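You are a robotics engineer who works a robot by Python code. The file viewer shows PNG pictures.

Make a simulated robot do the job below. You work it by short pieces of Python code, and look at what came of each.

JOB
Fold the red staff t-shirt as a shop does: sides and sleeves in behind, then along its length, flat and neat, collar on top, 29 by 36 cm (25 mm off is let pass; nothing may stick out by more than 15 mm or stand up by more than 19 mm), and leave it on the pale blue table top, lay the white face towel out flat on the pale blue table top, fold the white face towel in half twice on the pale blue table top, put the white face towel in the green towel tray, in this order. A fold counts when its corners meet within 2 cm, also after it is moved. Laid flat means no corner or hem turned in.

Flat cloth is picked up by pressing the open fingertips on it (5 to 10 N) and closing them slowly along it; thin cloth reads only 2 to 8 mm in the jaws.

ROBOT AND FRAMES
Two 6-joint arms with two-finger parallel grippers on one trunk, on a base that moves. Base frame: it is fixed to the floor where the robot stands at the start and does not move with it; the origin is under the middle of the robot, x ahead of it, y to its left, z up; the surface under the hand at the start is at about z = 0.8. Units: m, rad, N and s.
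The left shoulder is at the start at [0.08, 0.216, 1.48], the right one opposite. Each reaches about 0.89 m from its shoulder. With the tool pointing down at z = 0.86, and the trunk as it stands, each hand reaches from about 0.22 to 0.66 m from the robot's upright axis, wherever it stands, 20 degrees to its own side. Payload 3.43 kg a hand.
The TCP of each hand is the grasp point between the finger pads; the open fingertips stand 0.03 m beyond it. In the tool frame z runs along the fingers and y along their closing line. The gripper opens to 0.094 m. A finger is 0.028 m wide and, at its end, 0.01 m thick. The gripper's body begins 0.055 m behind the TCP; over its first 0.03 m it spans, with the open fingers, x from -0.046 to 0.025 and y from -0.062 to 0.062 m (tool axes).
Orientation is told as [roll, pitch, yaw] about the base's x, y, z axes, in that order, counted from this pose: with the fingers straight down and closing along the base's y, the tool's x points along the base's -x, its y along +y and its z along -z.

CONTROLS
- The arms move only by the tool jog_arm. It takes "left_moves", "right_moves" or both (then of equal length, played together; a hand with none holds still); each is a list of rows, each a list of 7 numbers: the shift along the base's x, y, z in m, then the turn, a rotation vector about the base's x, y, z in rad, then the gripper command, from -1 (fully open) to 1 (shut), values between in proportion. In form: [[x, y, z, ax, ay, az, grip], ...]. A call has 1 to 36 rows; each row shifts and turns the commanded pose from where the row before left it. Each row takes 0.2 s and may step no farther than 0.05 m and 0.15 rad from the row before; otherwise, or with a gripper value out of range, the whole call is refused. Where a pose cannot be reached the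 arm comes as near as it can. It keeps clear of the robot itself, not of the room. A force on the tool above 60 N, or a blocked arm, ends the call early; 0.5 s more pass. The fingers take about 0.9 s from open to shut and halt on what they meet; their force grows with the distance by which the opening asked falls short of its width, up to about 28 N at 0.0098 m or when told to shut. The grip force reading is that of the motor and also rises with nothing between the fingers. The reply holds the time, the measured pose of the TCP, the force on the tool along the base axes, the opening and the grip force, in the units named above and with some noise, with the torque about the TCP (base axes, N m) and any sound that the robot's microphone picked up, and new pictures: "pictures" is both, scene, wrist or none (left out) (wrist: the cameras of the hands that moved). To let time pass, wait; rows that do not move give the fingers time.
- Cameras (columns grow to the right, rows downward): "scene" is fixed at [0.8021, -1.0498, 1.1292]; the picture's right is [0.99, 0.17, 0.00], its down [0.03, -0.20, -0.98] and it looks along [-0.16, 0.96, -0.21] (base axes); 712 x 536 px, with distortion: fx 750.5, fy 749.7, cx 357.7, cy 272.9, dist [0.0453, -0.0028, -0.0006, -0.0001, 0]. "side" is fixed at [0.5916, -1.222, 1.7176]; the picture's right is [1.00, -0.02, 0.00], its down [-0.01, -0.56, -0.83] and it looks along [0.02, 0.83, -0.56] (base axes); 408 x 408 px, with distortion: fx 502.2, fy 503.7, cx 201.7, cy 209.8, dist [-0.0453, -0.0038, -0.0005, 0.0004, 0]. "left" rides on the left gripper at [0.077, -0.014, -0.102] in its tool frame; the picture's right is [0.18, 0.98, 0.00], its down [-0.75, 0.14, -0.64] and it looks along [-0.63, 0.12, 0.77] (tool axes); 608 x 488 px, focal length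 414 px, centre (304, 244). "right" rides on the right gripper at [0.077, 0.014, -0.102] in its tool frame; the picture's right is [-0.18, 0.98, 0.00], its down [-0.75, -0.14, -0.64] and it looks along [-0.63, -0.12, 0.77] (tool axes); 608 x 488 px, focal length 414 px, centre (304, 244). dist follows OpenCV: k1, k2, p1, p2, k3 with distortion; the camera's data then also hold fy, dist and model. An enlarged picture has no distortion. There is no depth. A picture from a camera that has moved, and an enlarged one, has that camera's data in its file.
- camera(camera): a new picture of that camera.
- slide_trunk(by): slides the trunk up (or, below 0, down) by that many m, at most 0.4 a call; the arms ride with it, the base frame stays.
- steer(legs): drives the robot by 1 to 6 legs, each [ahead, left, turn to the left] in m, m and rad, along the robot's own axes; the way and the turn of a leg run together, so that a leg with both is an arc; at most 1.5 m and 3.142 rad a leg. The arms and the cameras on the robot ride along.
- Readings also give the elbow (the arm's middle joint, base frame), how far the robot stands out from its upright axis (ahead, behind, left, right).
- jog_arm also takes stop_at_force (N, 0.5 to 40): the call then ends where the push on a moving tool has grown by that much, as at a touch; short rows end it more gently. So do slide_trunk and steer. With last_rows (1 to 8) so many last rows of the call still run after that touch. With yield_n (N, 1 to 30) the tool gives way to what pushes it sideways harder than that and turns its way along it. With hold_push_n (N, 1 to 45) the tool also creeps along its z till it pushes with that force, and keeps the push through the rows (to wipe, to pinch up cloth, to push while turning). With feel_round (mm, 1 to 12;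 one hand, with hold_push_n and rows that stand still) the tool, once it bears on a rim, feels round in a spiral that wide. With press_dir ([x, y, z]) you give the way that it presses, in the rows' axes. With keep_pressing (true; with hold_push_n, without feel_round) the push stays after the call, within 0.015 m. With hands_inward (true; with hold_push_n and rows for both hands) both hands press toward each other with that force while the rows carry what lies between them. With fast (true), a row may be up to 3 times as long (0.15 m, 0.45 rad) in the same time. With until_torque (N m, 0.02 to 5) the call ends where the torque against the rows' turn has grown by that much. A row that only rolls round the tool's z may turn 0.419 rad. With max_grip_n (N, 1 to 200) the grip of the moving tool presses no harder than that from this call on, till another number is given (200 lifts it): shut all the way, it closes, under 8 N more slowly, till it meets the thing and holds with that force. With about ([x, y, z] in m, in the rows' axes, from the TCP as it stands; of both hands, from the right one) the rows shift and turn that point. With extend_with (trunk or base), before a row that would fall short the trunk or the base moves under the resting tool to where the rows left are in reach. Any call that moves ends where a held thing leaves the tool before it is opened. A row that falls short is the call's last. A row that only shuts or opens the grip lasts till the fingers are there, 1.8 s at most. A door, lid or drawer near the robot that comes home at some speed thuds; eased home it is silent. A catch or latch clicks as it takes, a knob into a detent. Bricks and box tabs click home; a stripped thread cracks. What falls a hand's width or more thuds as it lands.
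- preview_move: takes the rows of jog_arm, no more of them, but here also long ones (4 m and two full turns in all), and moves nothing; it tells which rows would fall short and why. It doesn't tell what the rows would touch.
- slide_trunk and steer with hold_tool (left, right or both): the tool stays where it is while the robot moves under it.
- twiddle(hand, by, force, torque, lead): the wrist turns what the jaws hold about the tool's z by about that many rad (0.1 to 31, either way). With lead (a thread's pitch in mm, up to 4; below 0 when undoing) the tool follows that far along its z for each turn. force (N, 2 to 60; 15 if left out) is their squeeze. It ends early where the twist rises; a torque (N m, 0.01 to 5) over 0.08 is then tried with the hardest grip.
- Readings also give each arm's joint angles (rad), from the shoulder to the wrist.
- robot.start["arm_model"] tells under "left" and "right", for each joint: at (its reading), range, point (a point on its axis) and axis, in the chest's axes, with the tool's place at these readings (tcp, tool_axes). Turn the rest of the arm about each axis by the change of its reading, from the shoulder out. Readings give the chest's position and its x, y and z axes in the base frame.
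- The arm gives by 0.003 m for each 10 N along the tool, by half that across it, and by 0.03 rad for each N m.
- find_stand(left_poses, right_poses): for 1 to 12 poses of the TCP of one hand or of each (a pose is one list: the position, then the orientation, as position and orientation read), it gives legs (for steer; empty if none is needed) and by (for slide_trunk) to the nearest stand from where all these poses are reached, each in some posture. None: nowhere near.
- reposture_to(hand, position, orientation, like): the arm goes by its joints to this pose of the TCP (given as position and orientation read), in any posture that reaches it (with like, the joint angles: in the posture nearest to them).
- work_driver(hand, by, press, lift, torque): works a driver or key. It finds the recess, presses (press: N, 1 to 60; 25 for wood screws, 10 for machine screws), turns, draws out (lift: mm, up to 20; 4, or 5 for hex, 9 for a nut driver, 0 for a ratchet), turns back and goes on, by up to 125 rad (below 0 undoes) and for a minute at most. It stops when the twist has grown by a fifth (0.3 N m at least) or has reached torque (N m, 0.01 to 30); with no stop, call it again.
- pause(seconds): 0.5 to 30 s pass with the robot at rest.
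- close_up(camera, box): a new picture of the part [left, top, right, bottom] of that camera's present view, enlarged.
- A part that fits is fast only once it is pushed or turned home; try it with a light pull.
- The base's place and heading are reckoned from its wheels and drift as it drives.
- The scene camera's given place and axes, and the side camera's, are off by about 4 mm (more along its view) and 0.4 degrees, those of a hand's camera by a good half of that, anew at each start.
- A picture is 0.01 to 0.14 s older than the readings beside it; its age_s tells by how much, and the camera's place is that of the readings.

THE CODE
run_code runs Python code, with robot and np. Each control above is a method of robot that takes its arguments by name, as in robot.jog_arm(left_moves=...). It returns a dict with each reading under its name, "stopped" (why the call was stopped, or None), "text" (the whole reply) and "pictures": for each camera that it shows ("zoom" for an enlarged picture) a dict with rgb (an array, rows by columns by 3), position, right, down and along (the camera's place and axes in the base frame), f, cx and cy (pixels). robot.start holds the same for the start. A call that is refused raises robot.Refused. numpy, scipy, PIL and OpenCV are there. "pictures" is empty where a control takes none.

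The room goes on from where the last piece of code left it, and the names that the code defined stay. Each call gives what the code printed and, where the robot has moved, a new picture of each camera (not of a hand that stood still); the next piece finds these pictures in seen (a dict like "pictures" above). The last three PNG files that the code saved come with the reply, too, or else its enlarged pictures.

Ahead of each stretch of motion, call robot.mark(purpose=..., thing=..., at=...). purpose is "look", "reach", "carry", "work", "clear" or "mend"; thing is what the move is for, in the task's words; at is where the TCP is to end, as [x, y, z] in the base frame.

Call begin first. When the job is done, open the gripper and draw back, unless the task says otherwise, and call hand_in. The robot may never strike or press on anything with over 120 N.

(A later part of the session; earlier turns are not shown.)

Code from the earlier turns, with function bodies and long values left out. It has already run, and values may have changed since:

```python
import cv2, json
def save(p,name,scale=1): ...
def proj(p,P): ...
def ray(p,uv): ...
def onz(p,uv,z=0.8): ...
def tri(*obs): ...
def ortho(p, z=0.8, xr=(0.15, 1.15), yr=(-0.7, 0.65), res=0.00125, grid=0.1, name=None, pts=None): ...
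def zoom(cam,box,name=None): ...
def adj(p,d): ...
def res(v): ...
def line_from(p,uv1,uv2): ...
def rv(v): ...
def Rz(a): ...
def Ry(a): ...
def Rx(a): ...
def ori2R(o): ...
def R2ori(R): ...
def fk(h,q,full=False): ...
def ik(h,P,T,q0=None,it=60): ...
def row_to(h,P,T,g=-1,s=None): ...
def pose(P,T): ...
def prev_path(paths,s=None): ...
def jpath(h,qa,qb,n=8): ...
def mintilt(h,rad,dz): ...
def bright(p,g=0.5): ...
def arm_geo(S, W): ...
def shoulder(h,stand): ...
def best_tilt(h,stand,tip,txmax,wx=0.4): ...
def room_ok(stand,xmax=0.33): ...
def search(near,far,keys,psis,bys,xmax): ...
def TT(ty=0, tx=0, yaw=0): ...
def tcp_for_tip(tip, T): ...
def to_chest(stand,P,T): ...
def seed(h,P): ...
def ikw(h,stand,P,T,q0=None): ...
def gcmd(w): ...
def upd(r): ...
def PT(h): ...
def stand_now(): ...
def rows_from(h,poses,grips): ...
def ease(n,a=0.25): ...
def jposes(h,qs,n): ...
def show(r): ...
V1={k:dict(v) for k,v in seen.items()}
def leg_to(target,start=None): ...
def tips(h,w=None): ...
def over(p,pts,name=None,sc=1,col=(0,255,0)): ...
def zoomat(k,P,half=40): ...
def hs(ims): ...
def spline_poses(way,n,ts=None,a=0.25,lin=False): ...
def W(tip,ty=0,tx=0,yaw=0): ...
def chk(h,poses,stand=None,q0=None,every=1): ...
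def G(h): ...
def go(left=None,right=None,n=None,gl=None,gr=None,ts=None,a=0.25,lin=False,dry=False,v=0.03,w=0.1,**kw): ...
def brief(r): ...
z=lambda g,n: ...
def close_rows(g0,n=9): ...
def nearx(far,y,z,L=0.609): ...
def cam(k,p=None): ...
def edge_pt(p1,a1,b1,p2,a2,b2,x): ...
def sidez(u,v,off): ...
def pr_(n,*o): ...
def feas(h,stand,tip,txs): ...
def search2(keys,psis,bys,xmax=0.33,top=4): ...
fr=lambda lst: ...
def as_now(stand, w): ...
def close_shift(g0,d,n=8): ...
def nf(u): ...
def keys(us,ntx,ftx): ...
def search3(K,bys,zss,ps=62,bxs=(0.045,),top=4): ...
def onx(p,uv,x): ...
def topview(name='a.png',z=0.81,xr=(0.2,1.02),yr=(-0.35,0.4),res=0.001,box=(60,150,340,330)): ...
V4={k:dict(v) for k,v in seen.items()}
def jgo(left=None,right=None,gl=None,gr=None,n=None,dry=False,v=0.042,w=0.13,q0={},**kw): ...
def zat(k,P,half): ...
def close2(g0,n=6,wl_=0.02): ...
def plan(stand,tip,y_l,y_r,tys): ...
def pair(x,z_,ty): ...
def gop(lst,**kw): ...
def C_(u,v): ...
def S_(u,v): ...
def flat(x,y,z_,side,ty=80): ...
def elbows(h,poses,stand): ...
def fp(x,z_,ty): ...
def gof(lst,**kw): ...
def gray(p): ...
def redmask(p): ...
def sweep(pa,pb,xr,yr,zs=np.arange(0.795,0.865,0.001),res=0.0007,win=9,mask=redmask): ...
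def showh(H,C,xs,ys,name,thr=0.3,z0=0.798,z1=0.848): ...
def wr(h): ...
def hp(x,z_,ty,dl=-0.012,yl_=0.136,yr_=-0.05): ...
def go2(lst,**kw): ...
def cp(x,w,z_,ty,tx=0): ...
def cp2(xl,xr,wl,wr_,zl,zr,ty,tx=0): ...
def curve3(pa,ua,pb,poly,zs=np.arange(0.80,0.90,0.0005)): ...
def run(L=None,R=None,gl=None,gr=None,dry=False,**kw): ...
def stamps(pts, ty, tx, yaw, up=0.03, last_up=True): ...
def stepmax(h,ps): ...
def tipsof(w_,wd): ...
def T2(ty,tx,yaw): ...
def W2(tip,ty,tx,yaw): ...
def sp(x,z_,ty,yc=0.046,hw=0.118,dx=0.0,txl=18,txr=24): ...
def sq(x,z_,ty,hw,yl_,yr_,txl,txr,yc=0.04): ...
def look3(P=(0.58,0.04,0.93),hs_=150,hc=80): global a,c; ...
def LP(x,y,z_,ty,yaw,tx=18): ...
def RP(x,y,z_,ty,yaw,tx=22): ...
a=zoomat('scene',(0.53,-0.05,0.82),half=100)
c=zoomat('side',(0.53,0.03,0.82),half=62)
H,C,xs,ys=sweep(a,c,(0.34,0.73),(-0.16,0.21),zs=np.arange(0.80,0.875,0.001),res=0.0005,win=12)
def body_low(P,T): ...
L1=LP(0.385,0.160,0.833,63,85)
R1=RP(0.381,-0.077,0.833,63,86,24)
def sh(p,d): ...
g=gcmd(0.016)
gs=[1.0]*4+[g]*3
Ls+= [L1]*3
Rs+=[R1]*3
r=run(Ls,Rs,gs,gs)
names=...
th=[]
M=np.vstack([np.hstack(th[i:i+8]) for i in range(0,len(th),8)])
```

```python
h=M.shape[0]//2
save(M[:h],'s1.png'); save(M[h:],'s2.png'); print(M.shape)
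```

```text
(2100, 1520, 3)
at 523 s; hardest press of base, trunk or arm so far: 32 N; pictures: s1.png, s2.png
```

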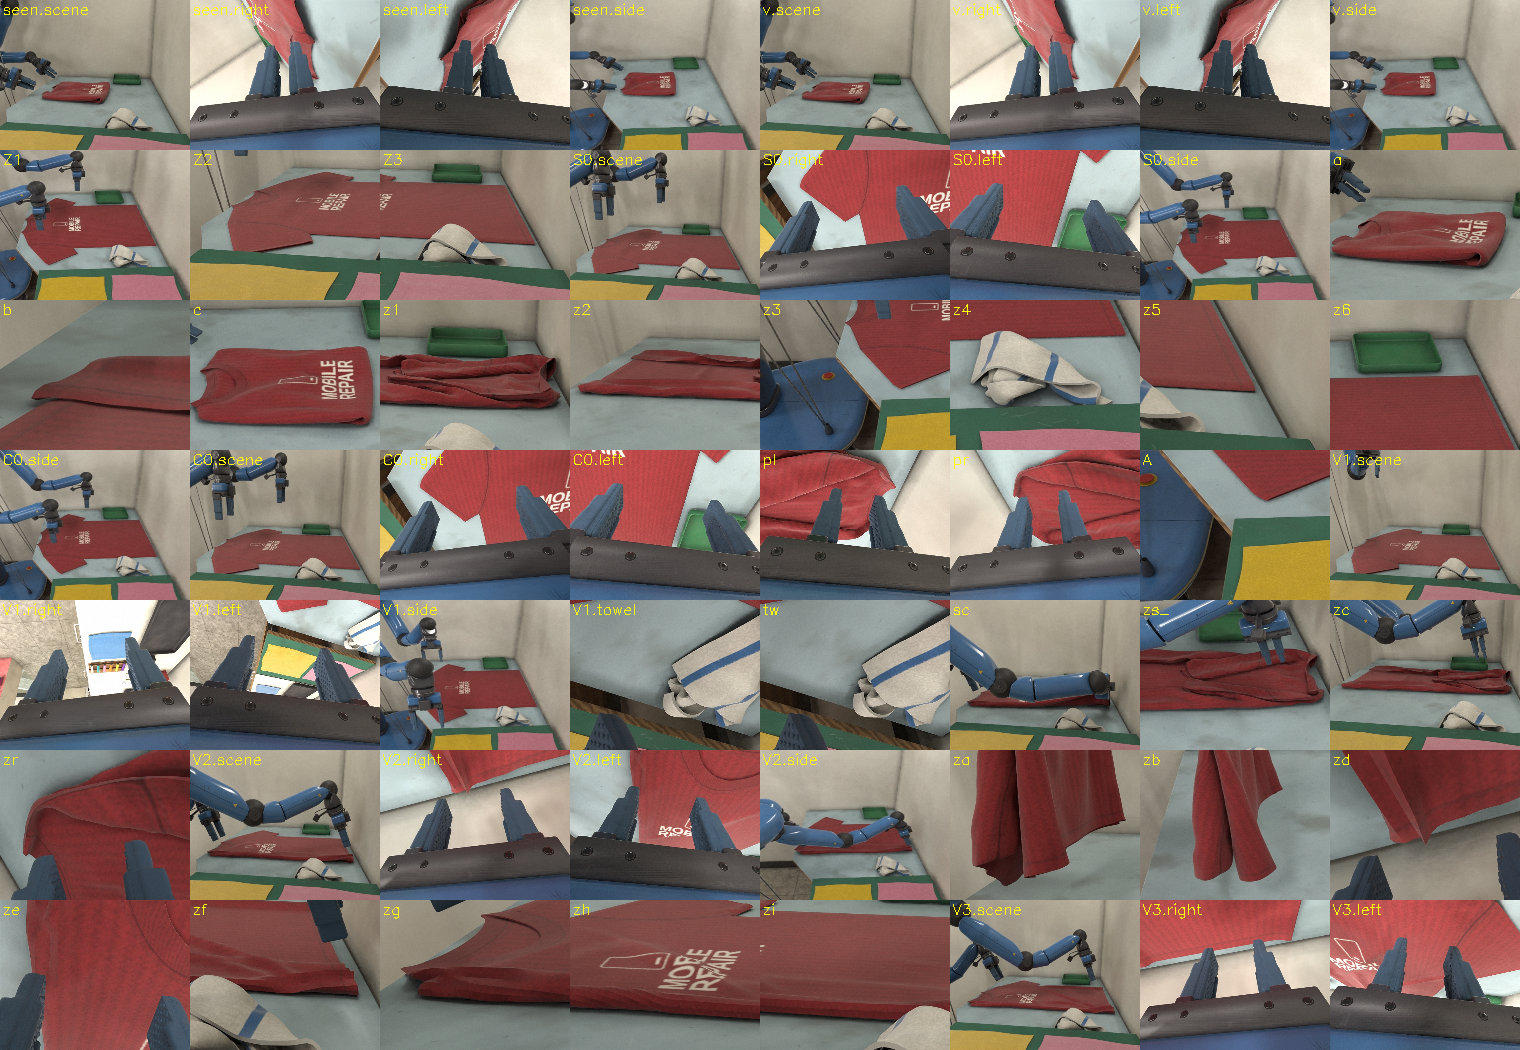

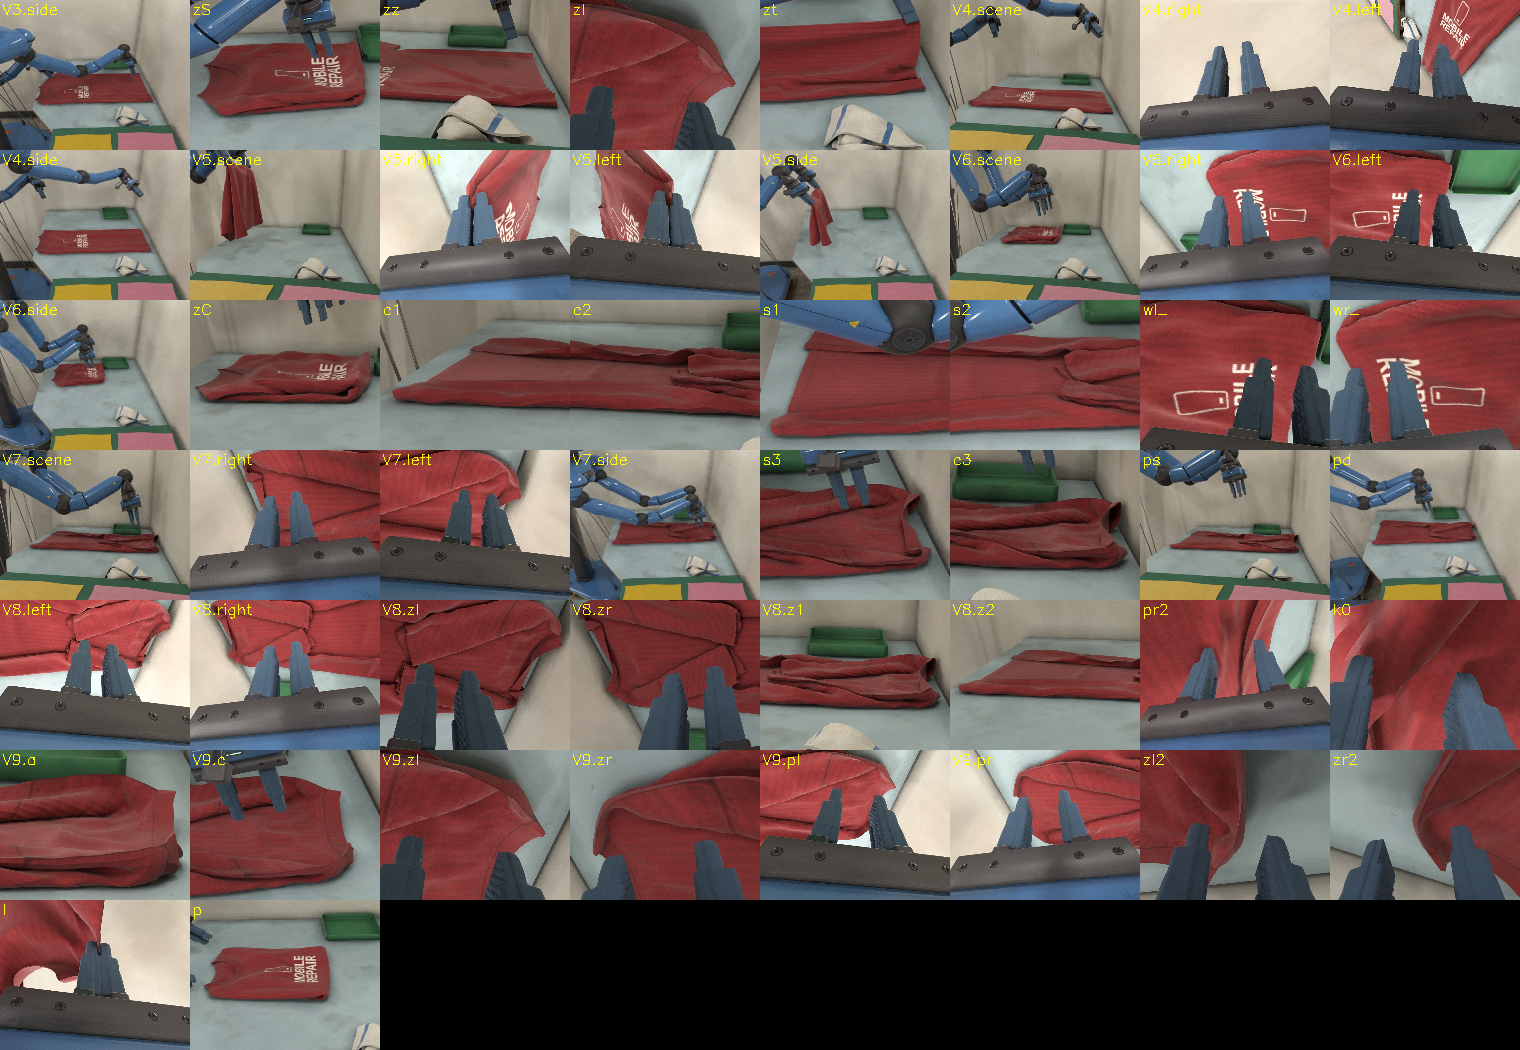

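```python
ortho(cam('side',V1['side']),z=0.801,xr=(0.18,1.02),yr=(-0.5,0.46),res=0.001,name='a.png',grid=0.05)
ortho(cam('side',V4['side']),z=0.805,xr=(0.18,1.02),yr=(-0.5,0.46),res=0.001,name='b.png',grid=0.05)
```

```text
at 523 s; hardest press of base, trunk or arm so far: 32 N; pictures: a.png, b.png
```

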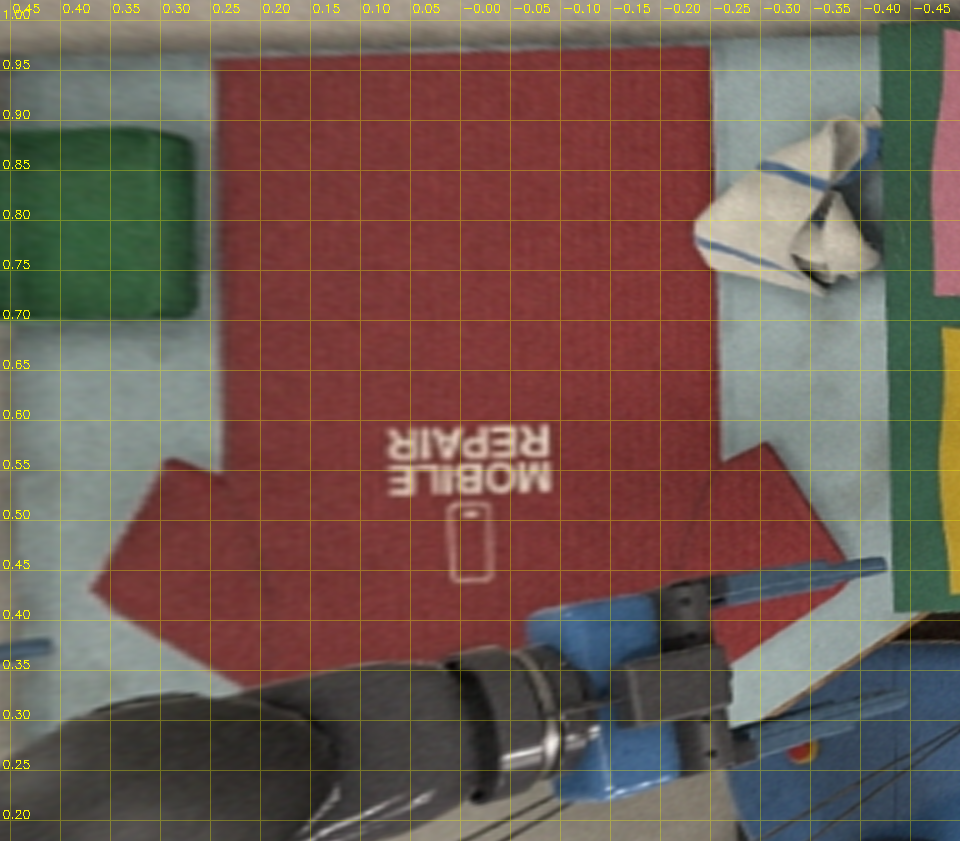

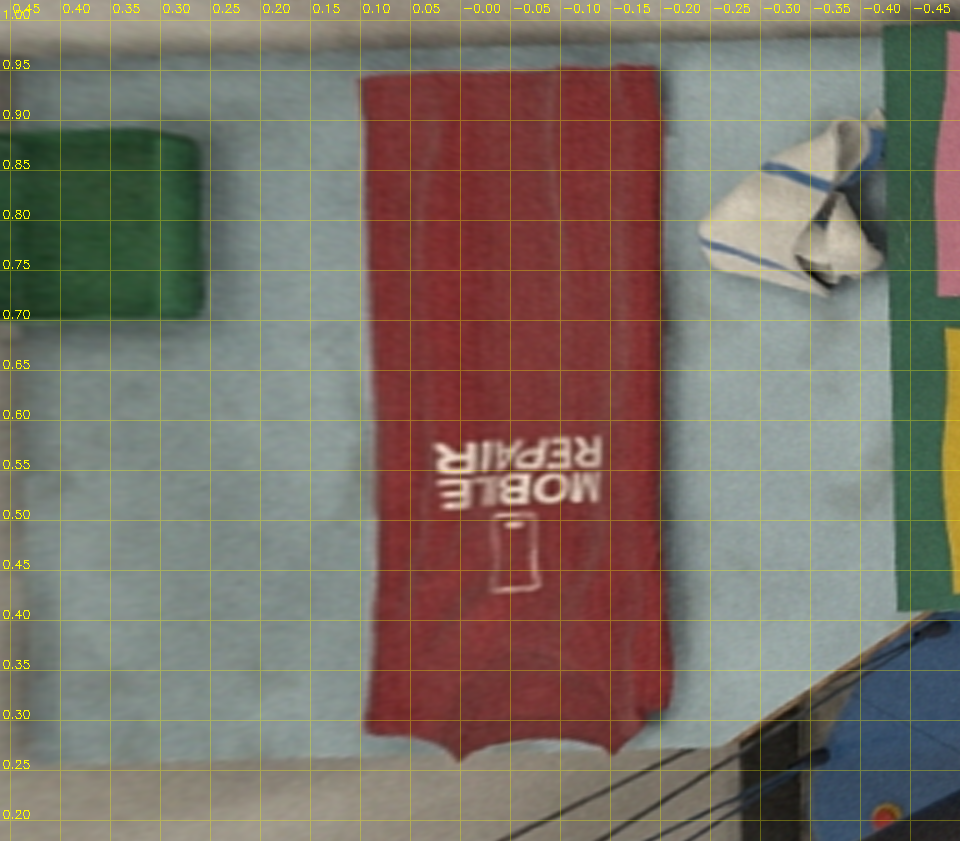

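```python
def hmap(xr=(0.33,0.73),yr=(-0.16,0.21),P=(0.53,0.0,0.82),name='c.png',z1=0.848):
    global a,c,H,C,xs,ys
    a=zoomat('scene',P,half=105); c=zoomat('side',P,half=64)
    H,C,xs,ys=sweep(a,c,xr,yr,zs=np.arange(0.80,0.855,0.001),res=0.0005,win=12); showh(H,C,xs,ys,name,z1=z1)
hmap(); save(a,'a.png',2)
l=wr('left'); r_=wr('right'); 
zl=zoom('left',(150,0,454,244)); zr=zoom('right',(154,0,458,244)); save(np.hstack([zl['rgb'],zr['rgb']]),'b.png')
```

```text
at 523 s; hardest press of base, trunk or arm so far: 32 N; pictures: c.png, a.png, b.png
```

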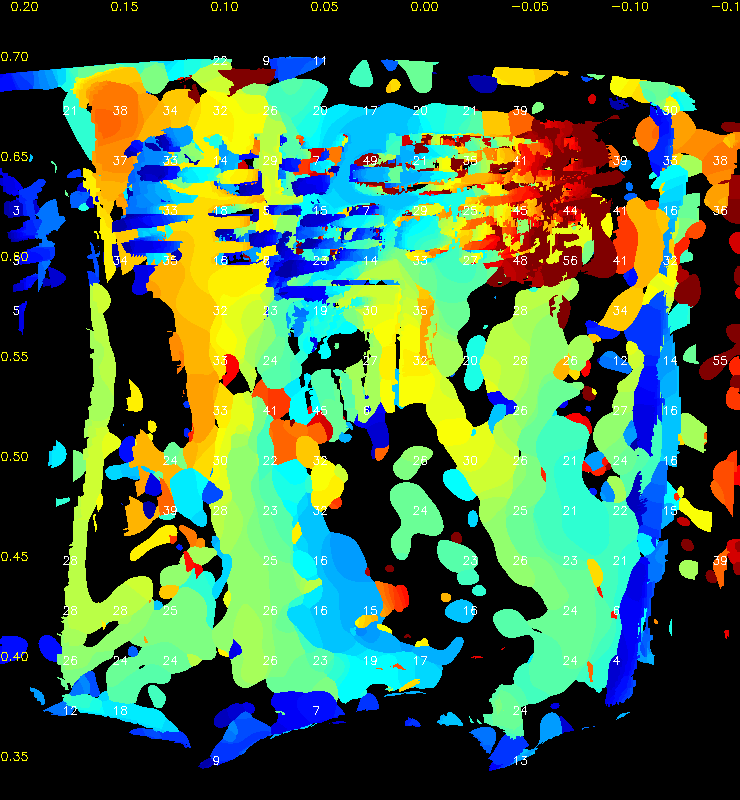

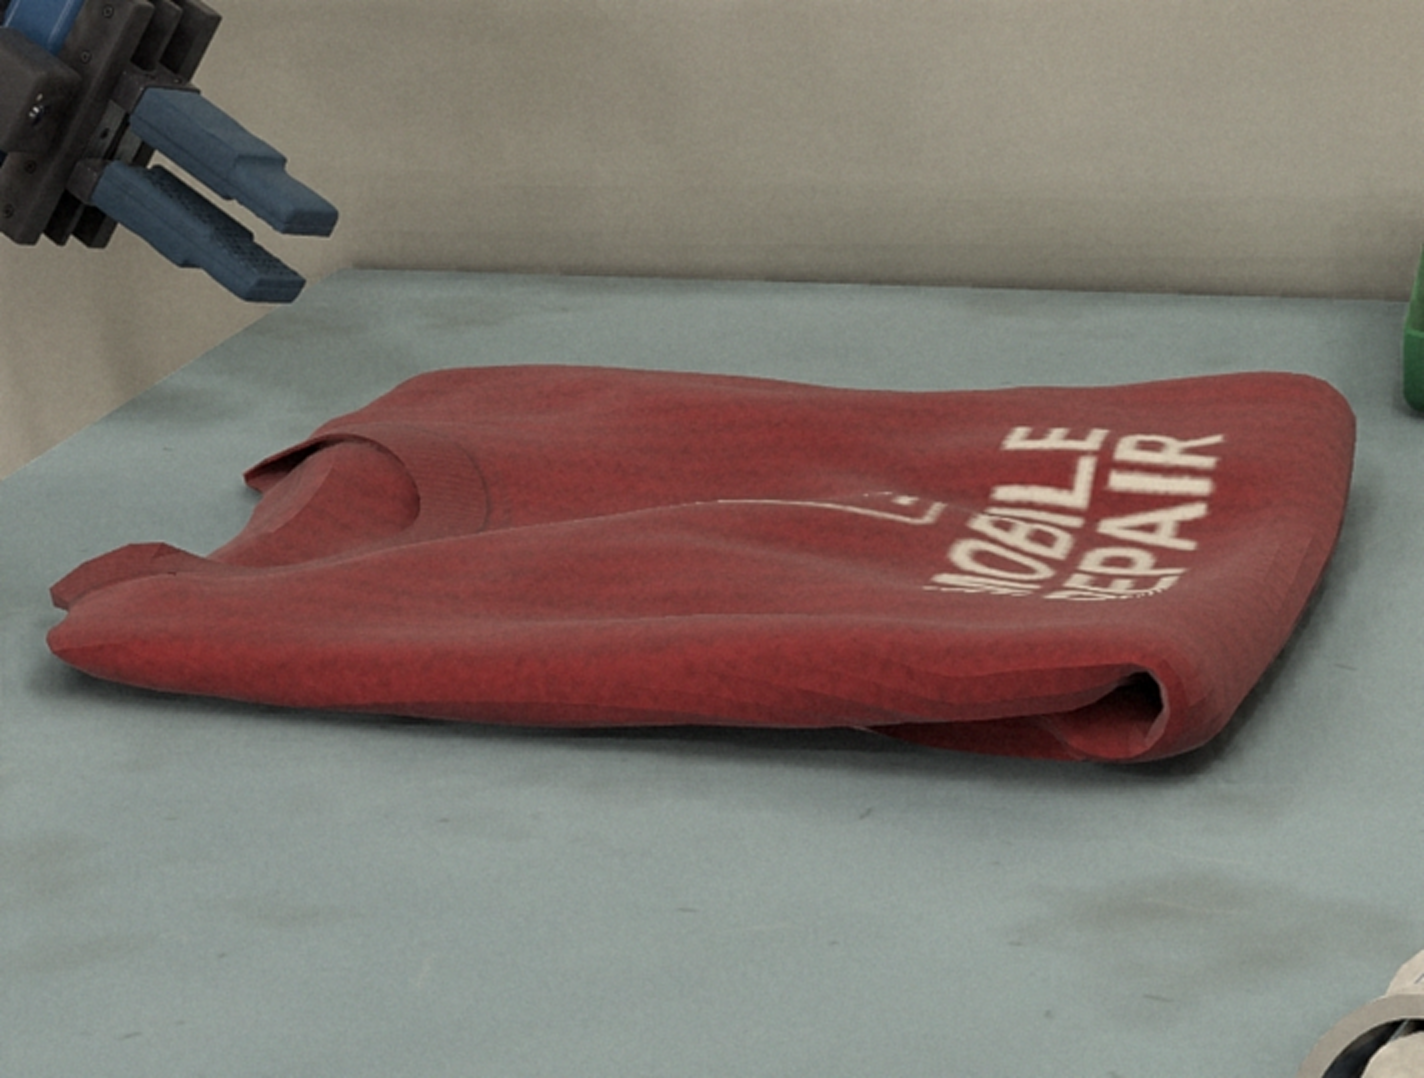

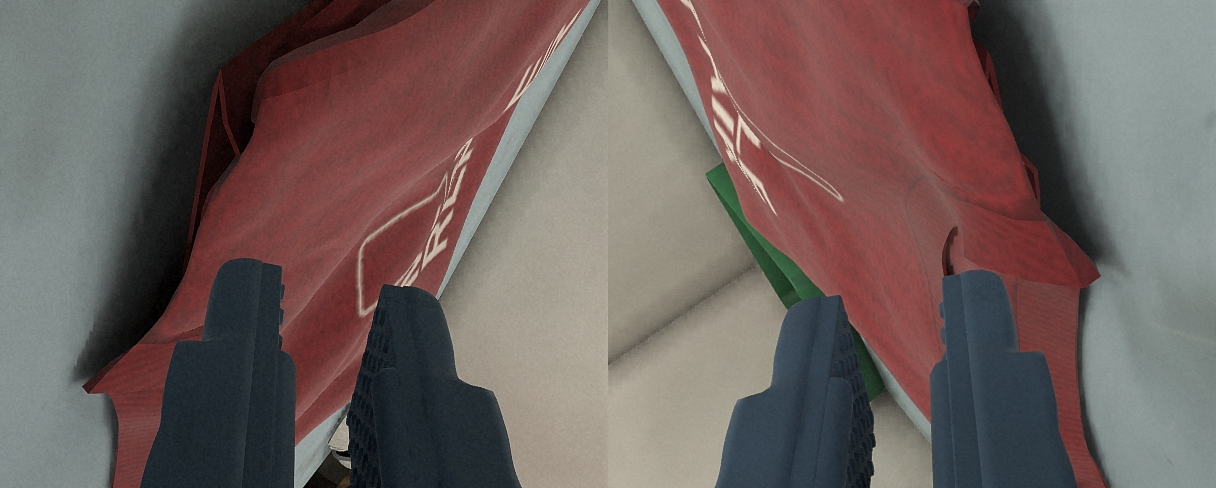

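```python
robot.mark(purpose='reach',thing='red staff t-shirt',at=[0.68,0.04,0.90])
g=gcmd(0.010)
r=go(left=[W((0.43,0.165,0.90),35,-8,-90),W((0.578,0.152,0.885),3,0,-90)],right=[W((0.43,-0.095,0.90),35,8,90),W((0.565,-0.097,0.885),3,0,90)],gl=g,gr=g,v=0.035,w=0.13); brief(r)
if r:
    V10={'l':wr('left'),'r':wr('right')}
    r=upd(robot.steer(legs=[[0.11,0,0]])); brief(r)
    V10['l2']=wr('left'); V10['r2']=wr('right')
    save(np.vstack([np.hstack([V10['l']['rgb'],V10['r']['rgb']]),np.hstack([V10['l2']['rgb'],V10['r2']['rgb']])]),'a.png')
```

```text
t 525.9 stopped None chest [-0.0787, 0.0422, 1.2899]
  left tip [0.5778 0.1525 0.8852] ori [0.051, 0.0, -1.567] F [0.7, 1.1, 0.3] w 0.0089 gf 0.1
  right tip [ 0.5653 -0.0976  0.8846] ori [-0.054, 0.0, 1.571] F [0.3, -0.3, -1.2] w 0.0103 gf 0.1
t 527.8 stopped None chest [0.0287, 0.0426, 1.29]
  left tip [0.6857 0.1537 0.8863] ori [0.054, 0.0, -1.566] F [1.7, 0.8, -0.6] w 0.0089 gf 0.1
  right tip [ 0.6733 -0.0963  0.8858] ori [-0.058, 0.0, 1.573] F [0.4, 0.6, -2.5] w 0.0103 gf 0.1
at 528 s; hardest press of base, trunk or arm so far: 32 N; pictures: scene, right, left, side, a.png
```

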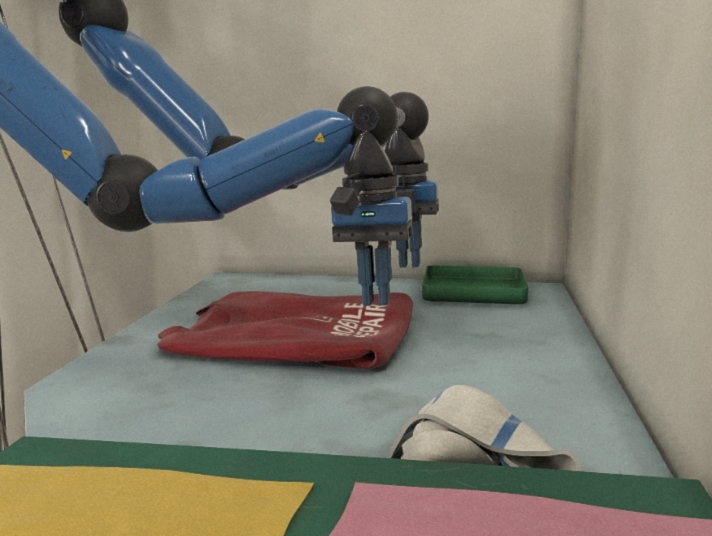

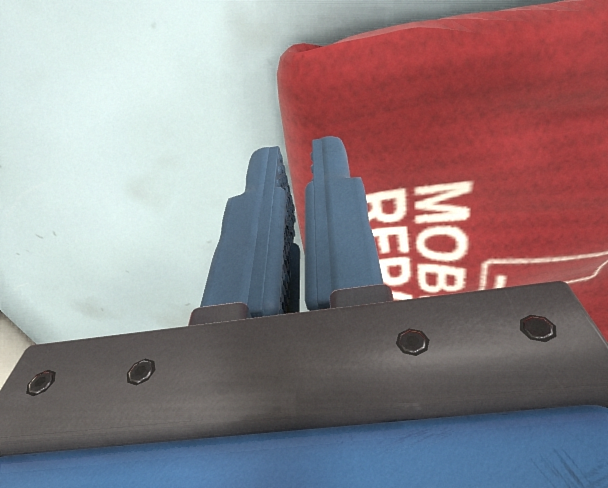

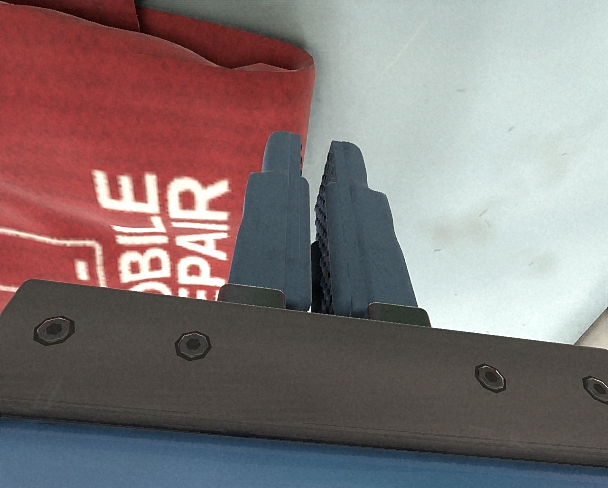

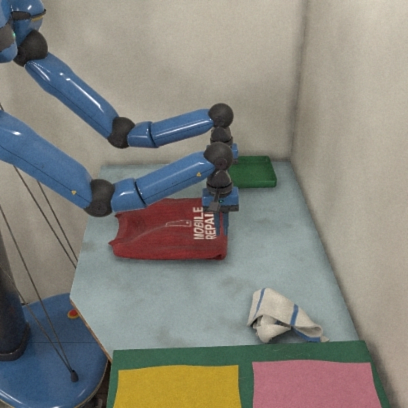

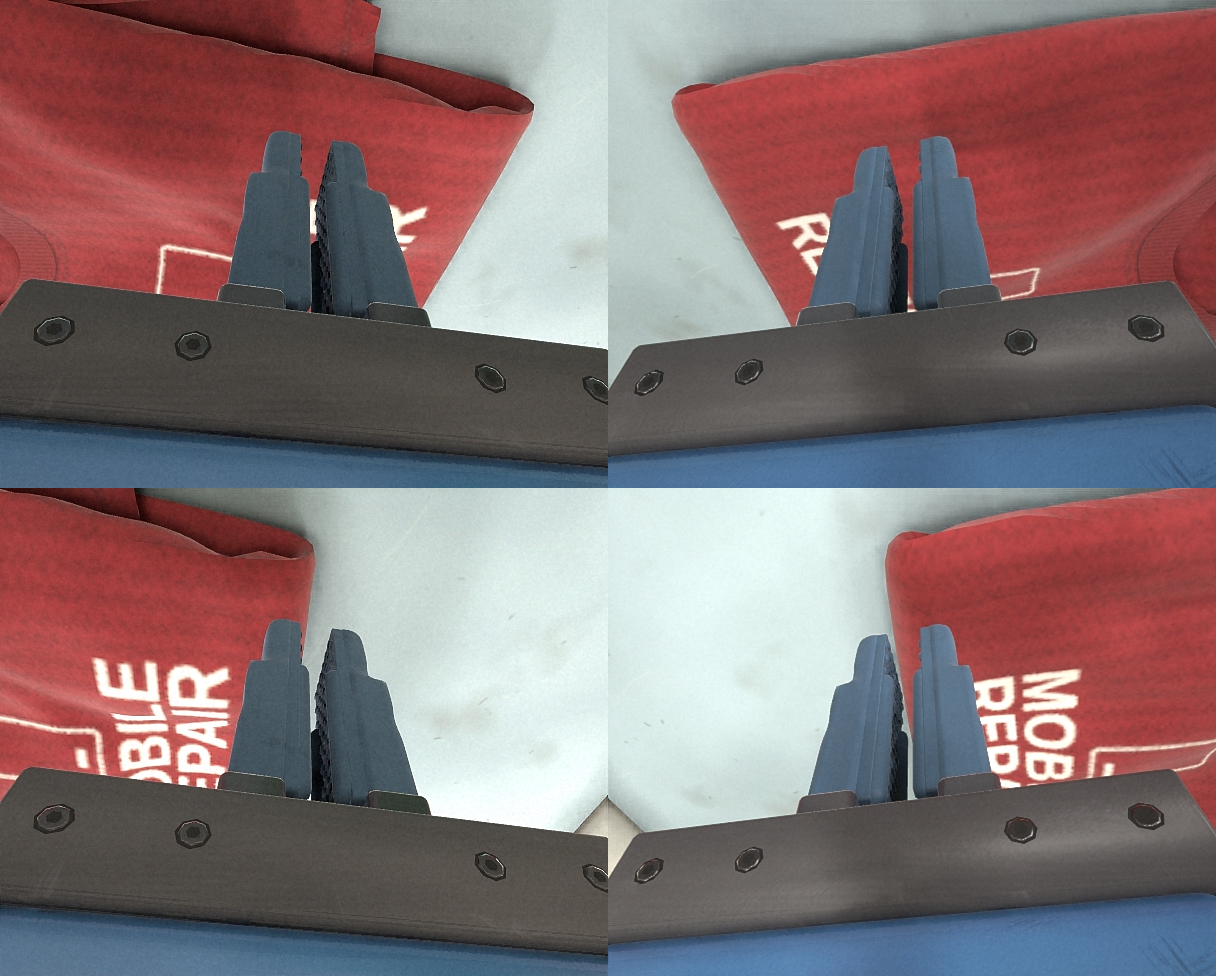

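```python
pl1,pl2,pr1,pr2=V10['l'],V10['l2'],V10['r'],V10['r2']
print(pl1['position'],pl2['position'])
for nm,u1,u2 in [('cuff at hem edge',(374,54),(138,11)),('cuff at top edge',(374,75),(139,31)),('fold corner',(533,108),(314,60)),('notch',(468,108),(232,67))]:
    X,e=tri((pl1,u1),(pl2,u2)); print(nm,X.round(4),np.round(e,1))
for z_ in (0.80,0.81,0.82): print(z_,onz(pl1,(381,8),z_).round(3),onz(pl1,(360,0),z_).round(3))
i1=ortho(pl1,z=0.812,xr=(0.33,0.75),yr=(0.0,0.3),res=0.0006,grid=0.025)
i2=ortho(pr1,z=0.815,xr=(0.33,0.75),yr=(-0.2,0.1),res=0.0006,grid=0.025)
save(np.hstack([i1,i2]),'a.png')
save(pl1['rgb'][:150],'b.png',2.5)
```

```text
[0.5573 0.2285 1.0168] [0.6644 0.2296 1.0179]
cuff at hem edge [0.6113 0.1784 0.8097] [0.3 0.3]
cuff at top edge [0.6126 0.1712 0.8153] [1.1 1.2]
fold corner [0.6893 0.1749 0.8286] [4.5 4.8]
notch [0.6548 0.1697 0.8348] [0.4 0.4]
0.8 [0.611 0.196 0.8  ] [0.6   0.198 0.8  ]
0.81 [0.609 0.198 0.81 ] [0.598 0.199 0.81 ]
0.82 [0.606 0.199 0.82 ] [0.596 0.201 0.82 ]
at 528 s; hardest press of base, trunk or arm so far: 32 N; pictures: a.png, b.png
```

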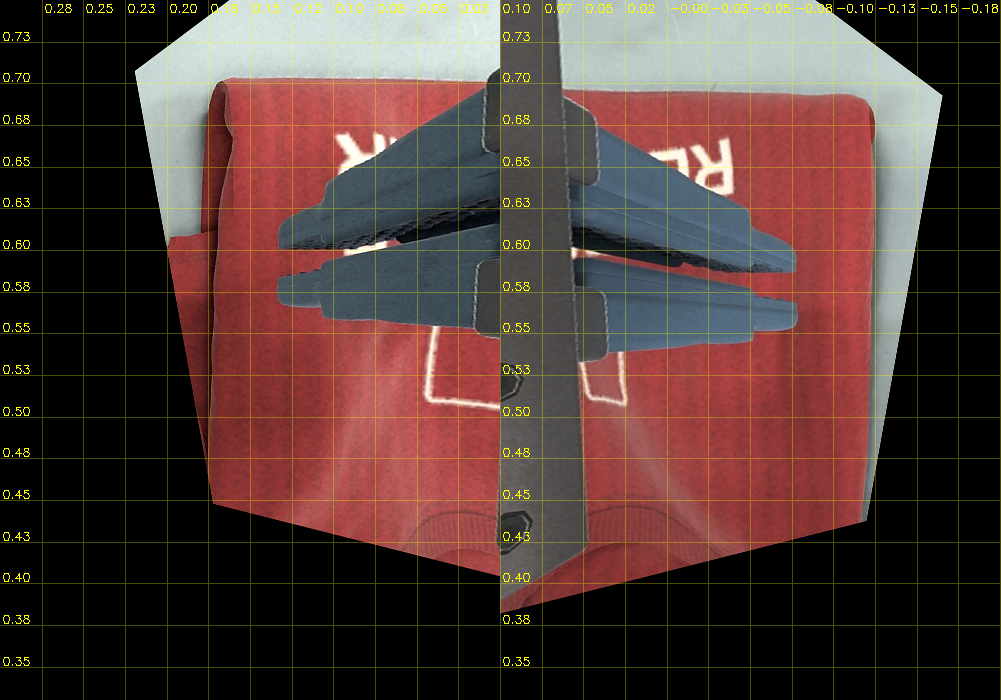

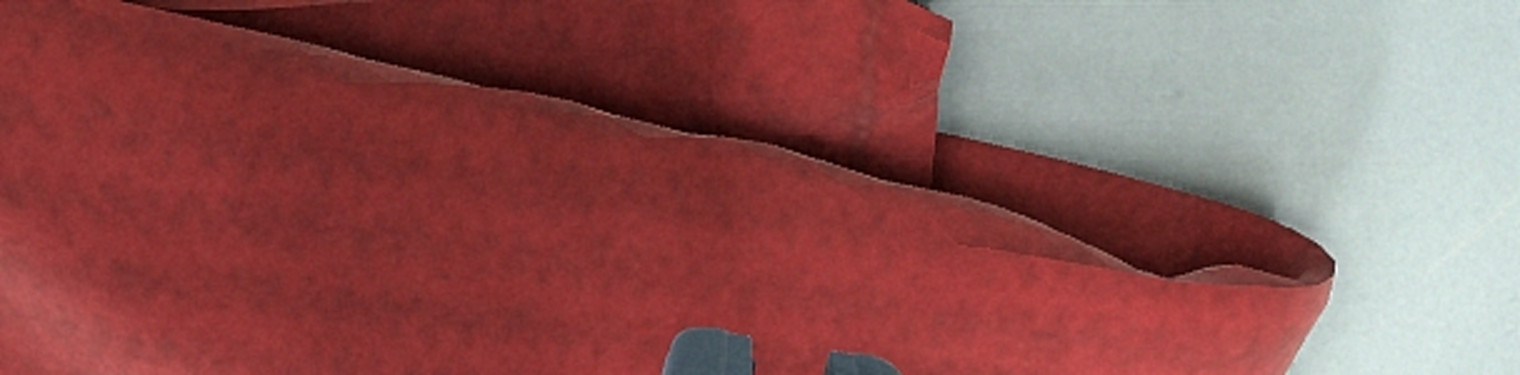

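```python
robot.mark(purpose='look',thing='left sleeve of the red staff t-shirt',at=[0.55,0.26,0.92])
r=go(left=[W((0.55,0.255,0.895),10,0,-90)],v=0.035); brief(r)
V10['l3']=wr('left')
i1=ortho(V10['l3'],z=0.810,xr=(0.33,0.75),yr=(0.05,0.3),res=0.0005,grid=0.025,name='a.png')
zl=zoom('left',(100,0,500,250)); save(zl,'b.png',2)
```

```text
n 6 left hand would fall short: row 3, 4, 5, 6 (row 3: joint 5 at its end (1 is at the shoulder); short by 0.008 m and 0.0 rad; the last pose is in reach with the trunk moved by 0.05 m; with extend_with the robot looks for a place from which the rows are in reach)
not moved
at 528 s; hardest press of base, trunk or arm so far: 32 N; pictures: scene, side, a.png, b.png
```

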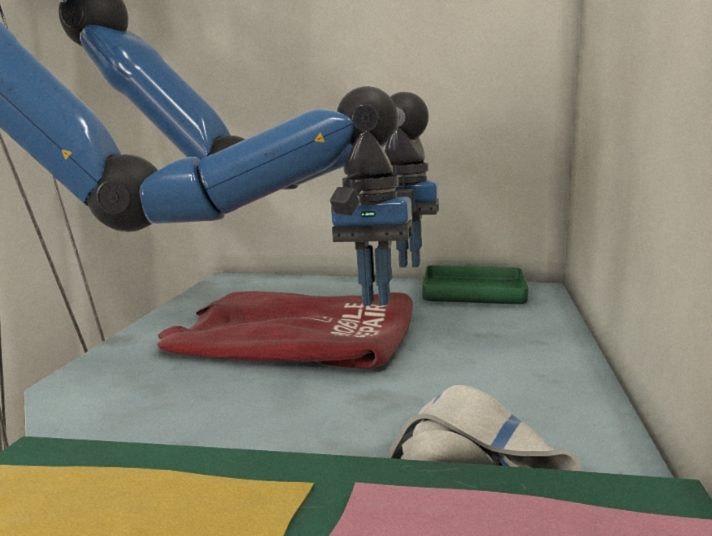

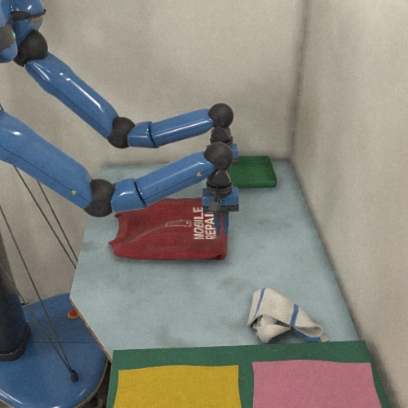

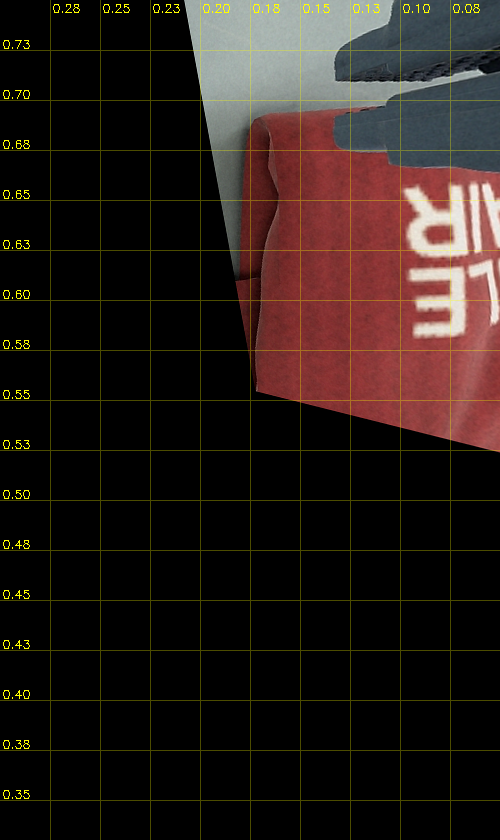

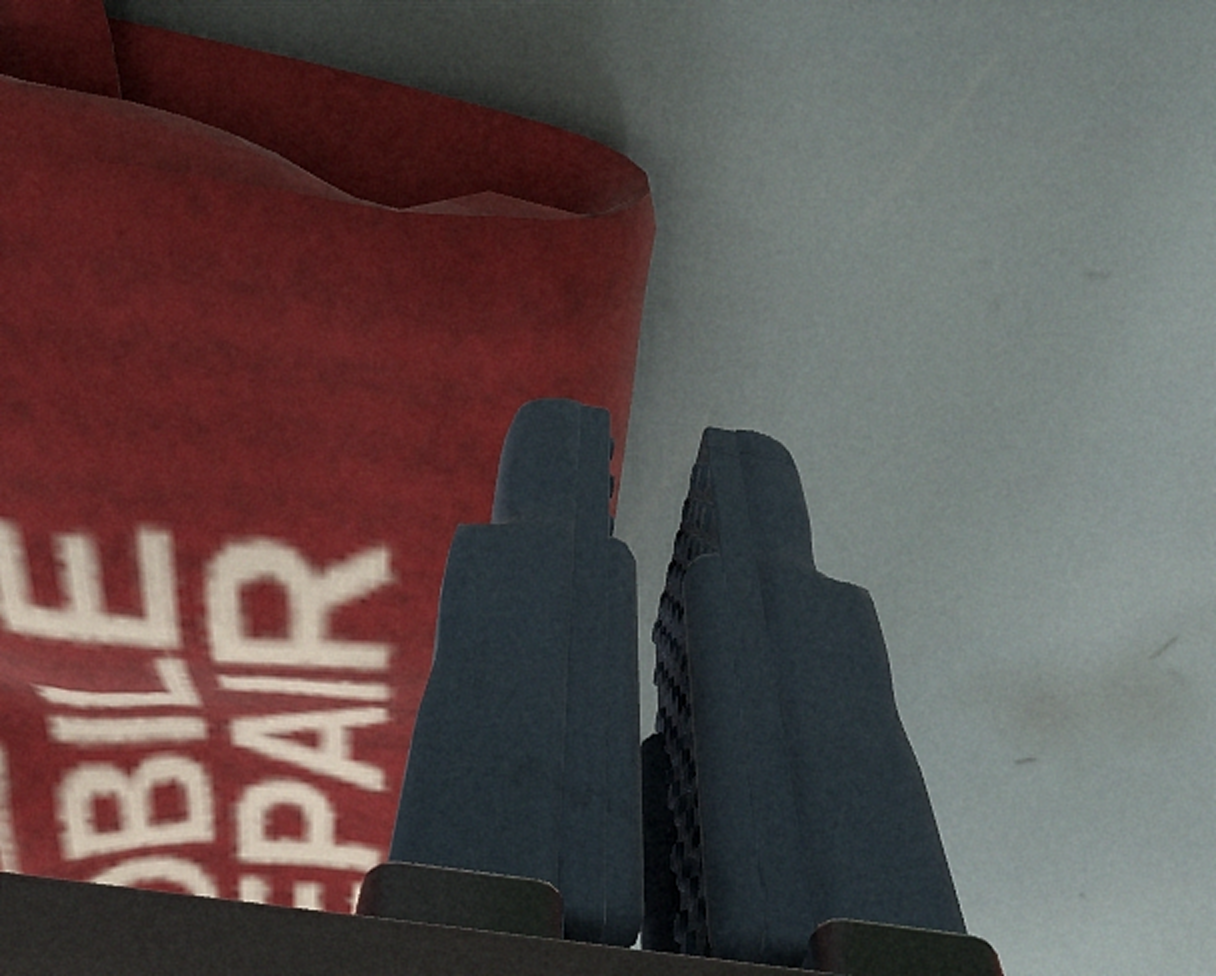

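```python
r=go(left=[W((0.575,0.25,0.88),20,0,-90)],v=0.035); brief(r)
if r:
    V10['l3']=wr('left')
    i1=ortho(V10['l3'],z=0.810,xr=(0.33,0.75),yr=(0.05,0.3),res=0.0005,grid=0.025,name='a.png')
    zl=zoom('left',(0,0,400,250)); save(zl,'b.png',2); V10['zl3']=zl
```

```text
t 529.4 stopped None chest [0.0311, 0.0426, 1.2899]
  left tip [0.577  0.25   0.8791] ori [0.349, -0.002, -1.571] F [2.7, -0.7, -0.3] w 0.0089 gf 0.1
  right tip [ 0.6751 -0.0964  0.8846] ori [-0.056, 0.0, 1.573] F [-0.2, -0.6, -1.7] w 0.0103 gf 0.0
at 529 s; hardest press of base, trunk or arm so far: 32 N; pictures: scene, left, side, a.png, b.png
```

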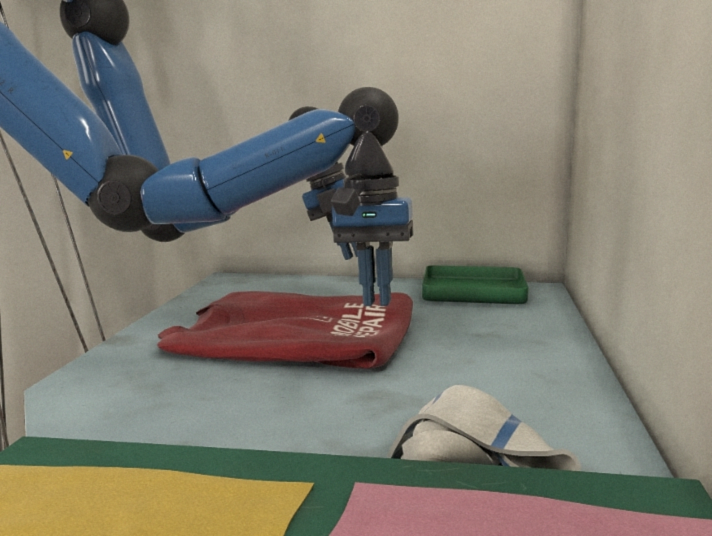

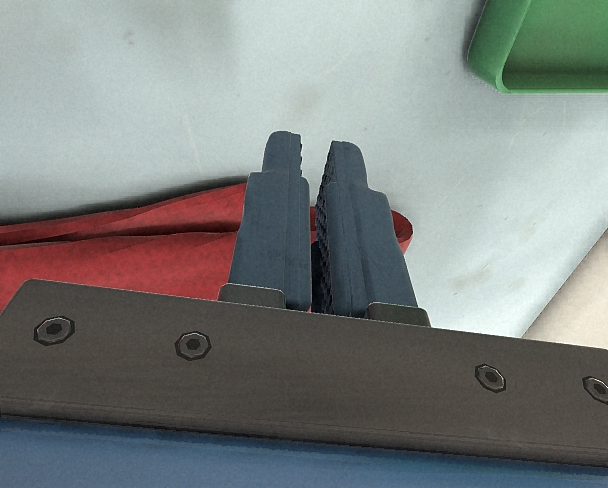

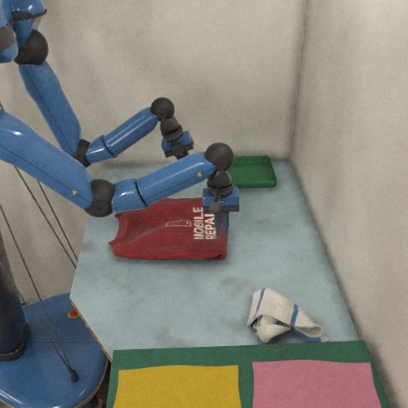

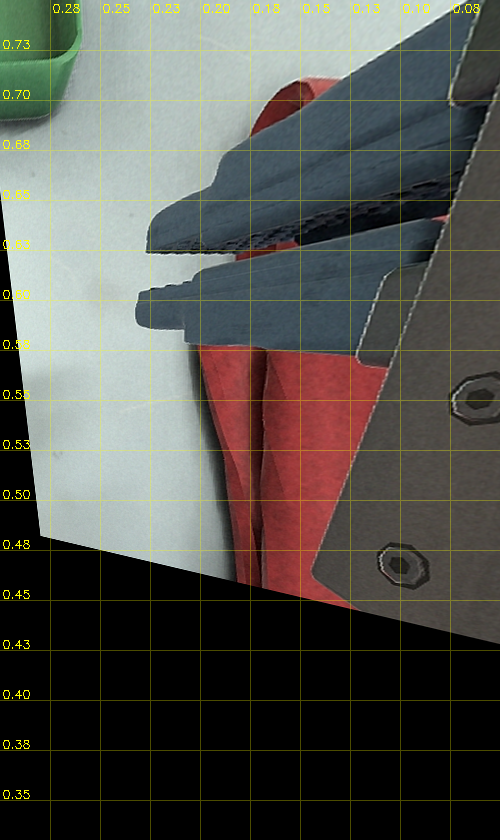

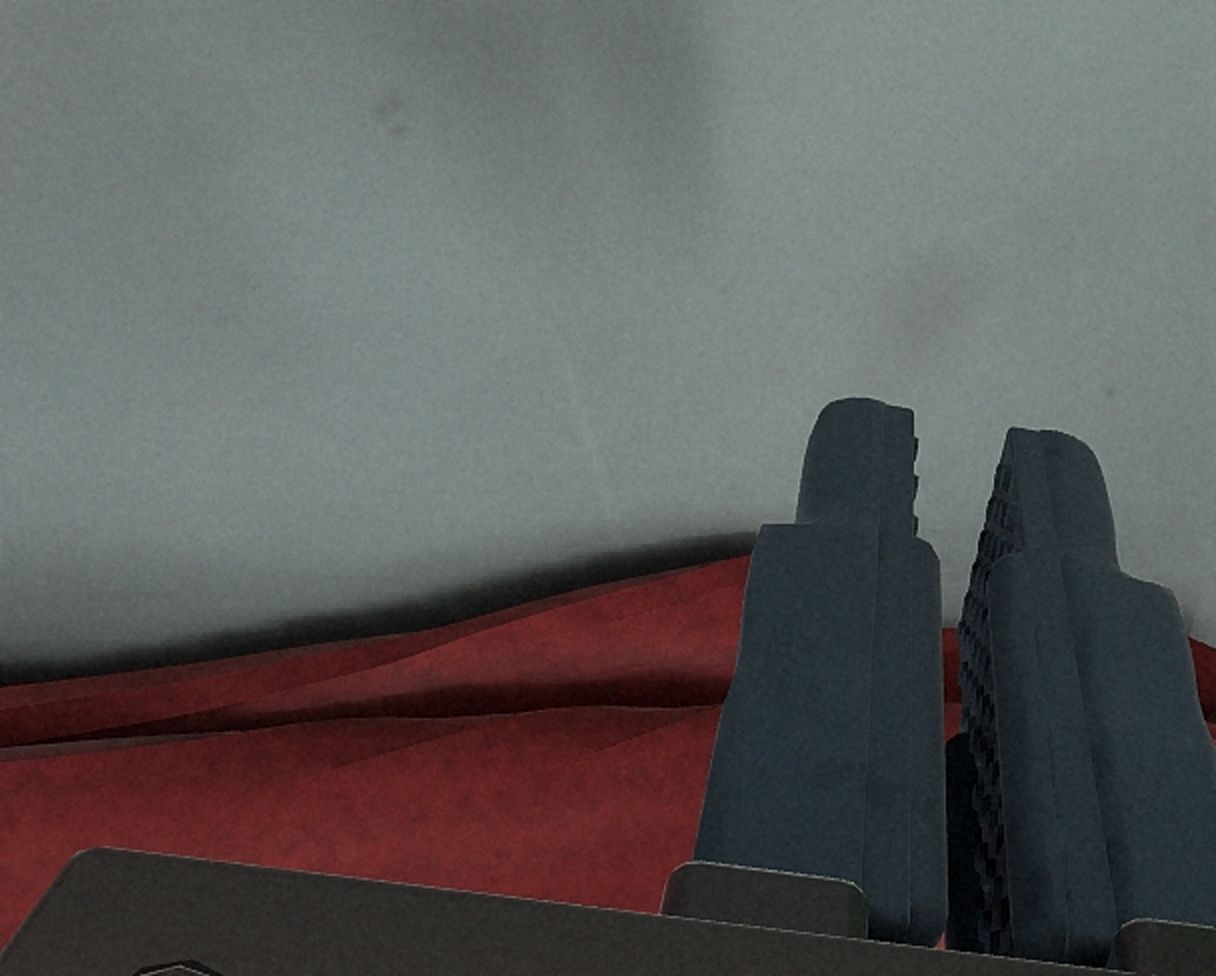

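```python
robot.mark(purpose='mend',thing='left sleeve of the red staff t-shirt',at=[0.59,0.19,0.83])
Lw=[W((0.585,0.243,0.86),14,-3,-50),W((0.592,0.232,0.812),8,-8,0)]
Rw=[W((0.680,-0.101,0.845),3,0,90),W((0.682,-0.102,0.811),3,0,90)]
r=go(left=Lw,right=Rw,gl=1.0,v=0.02,w=0.14); brief(r)
if r:
    V10['l4']=wr('left'); zl=zoom('left',(200,0,504,244)); save(zl,'a.png',2); V10['zl4']=zl
    a=zoomat('scene',(0.64,-0.05,0.82),half=60); save(a,'b.png')
```

```text
t 533.3 stopped None chest [0.0305, 0.0427, 1.29]
  left tip [0.5915 0.2322 0.8127] ori [-0.141, -0.134, 0.021] F [0.8, -0.5, 1.4] w 0.0 gf 21.8
  right tip [ 0.6819 -0.1016  0.8121] ori [-0.056, 0.0, 1.571] F [2.3, 0.1, 2.1] w 0.0103 gf 0.3
at 533 s; hardest press of base, trunk or arm so far: 32 N; pictures: scene, right, left, side, a.png, b.png
```

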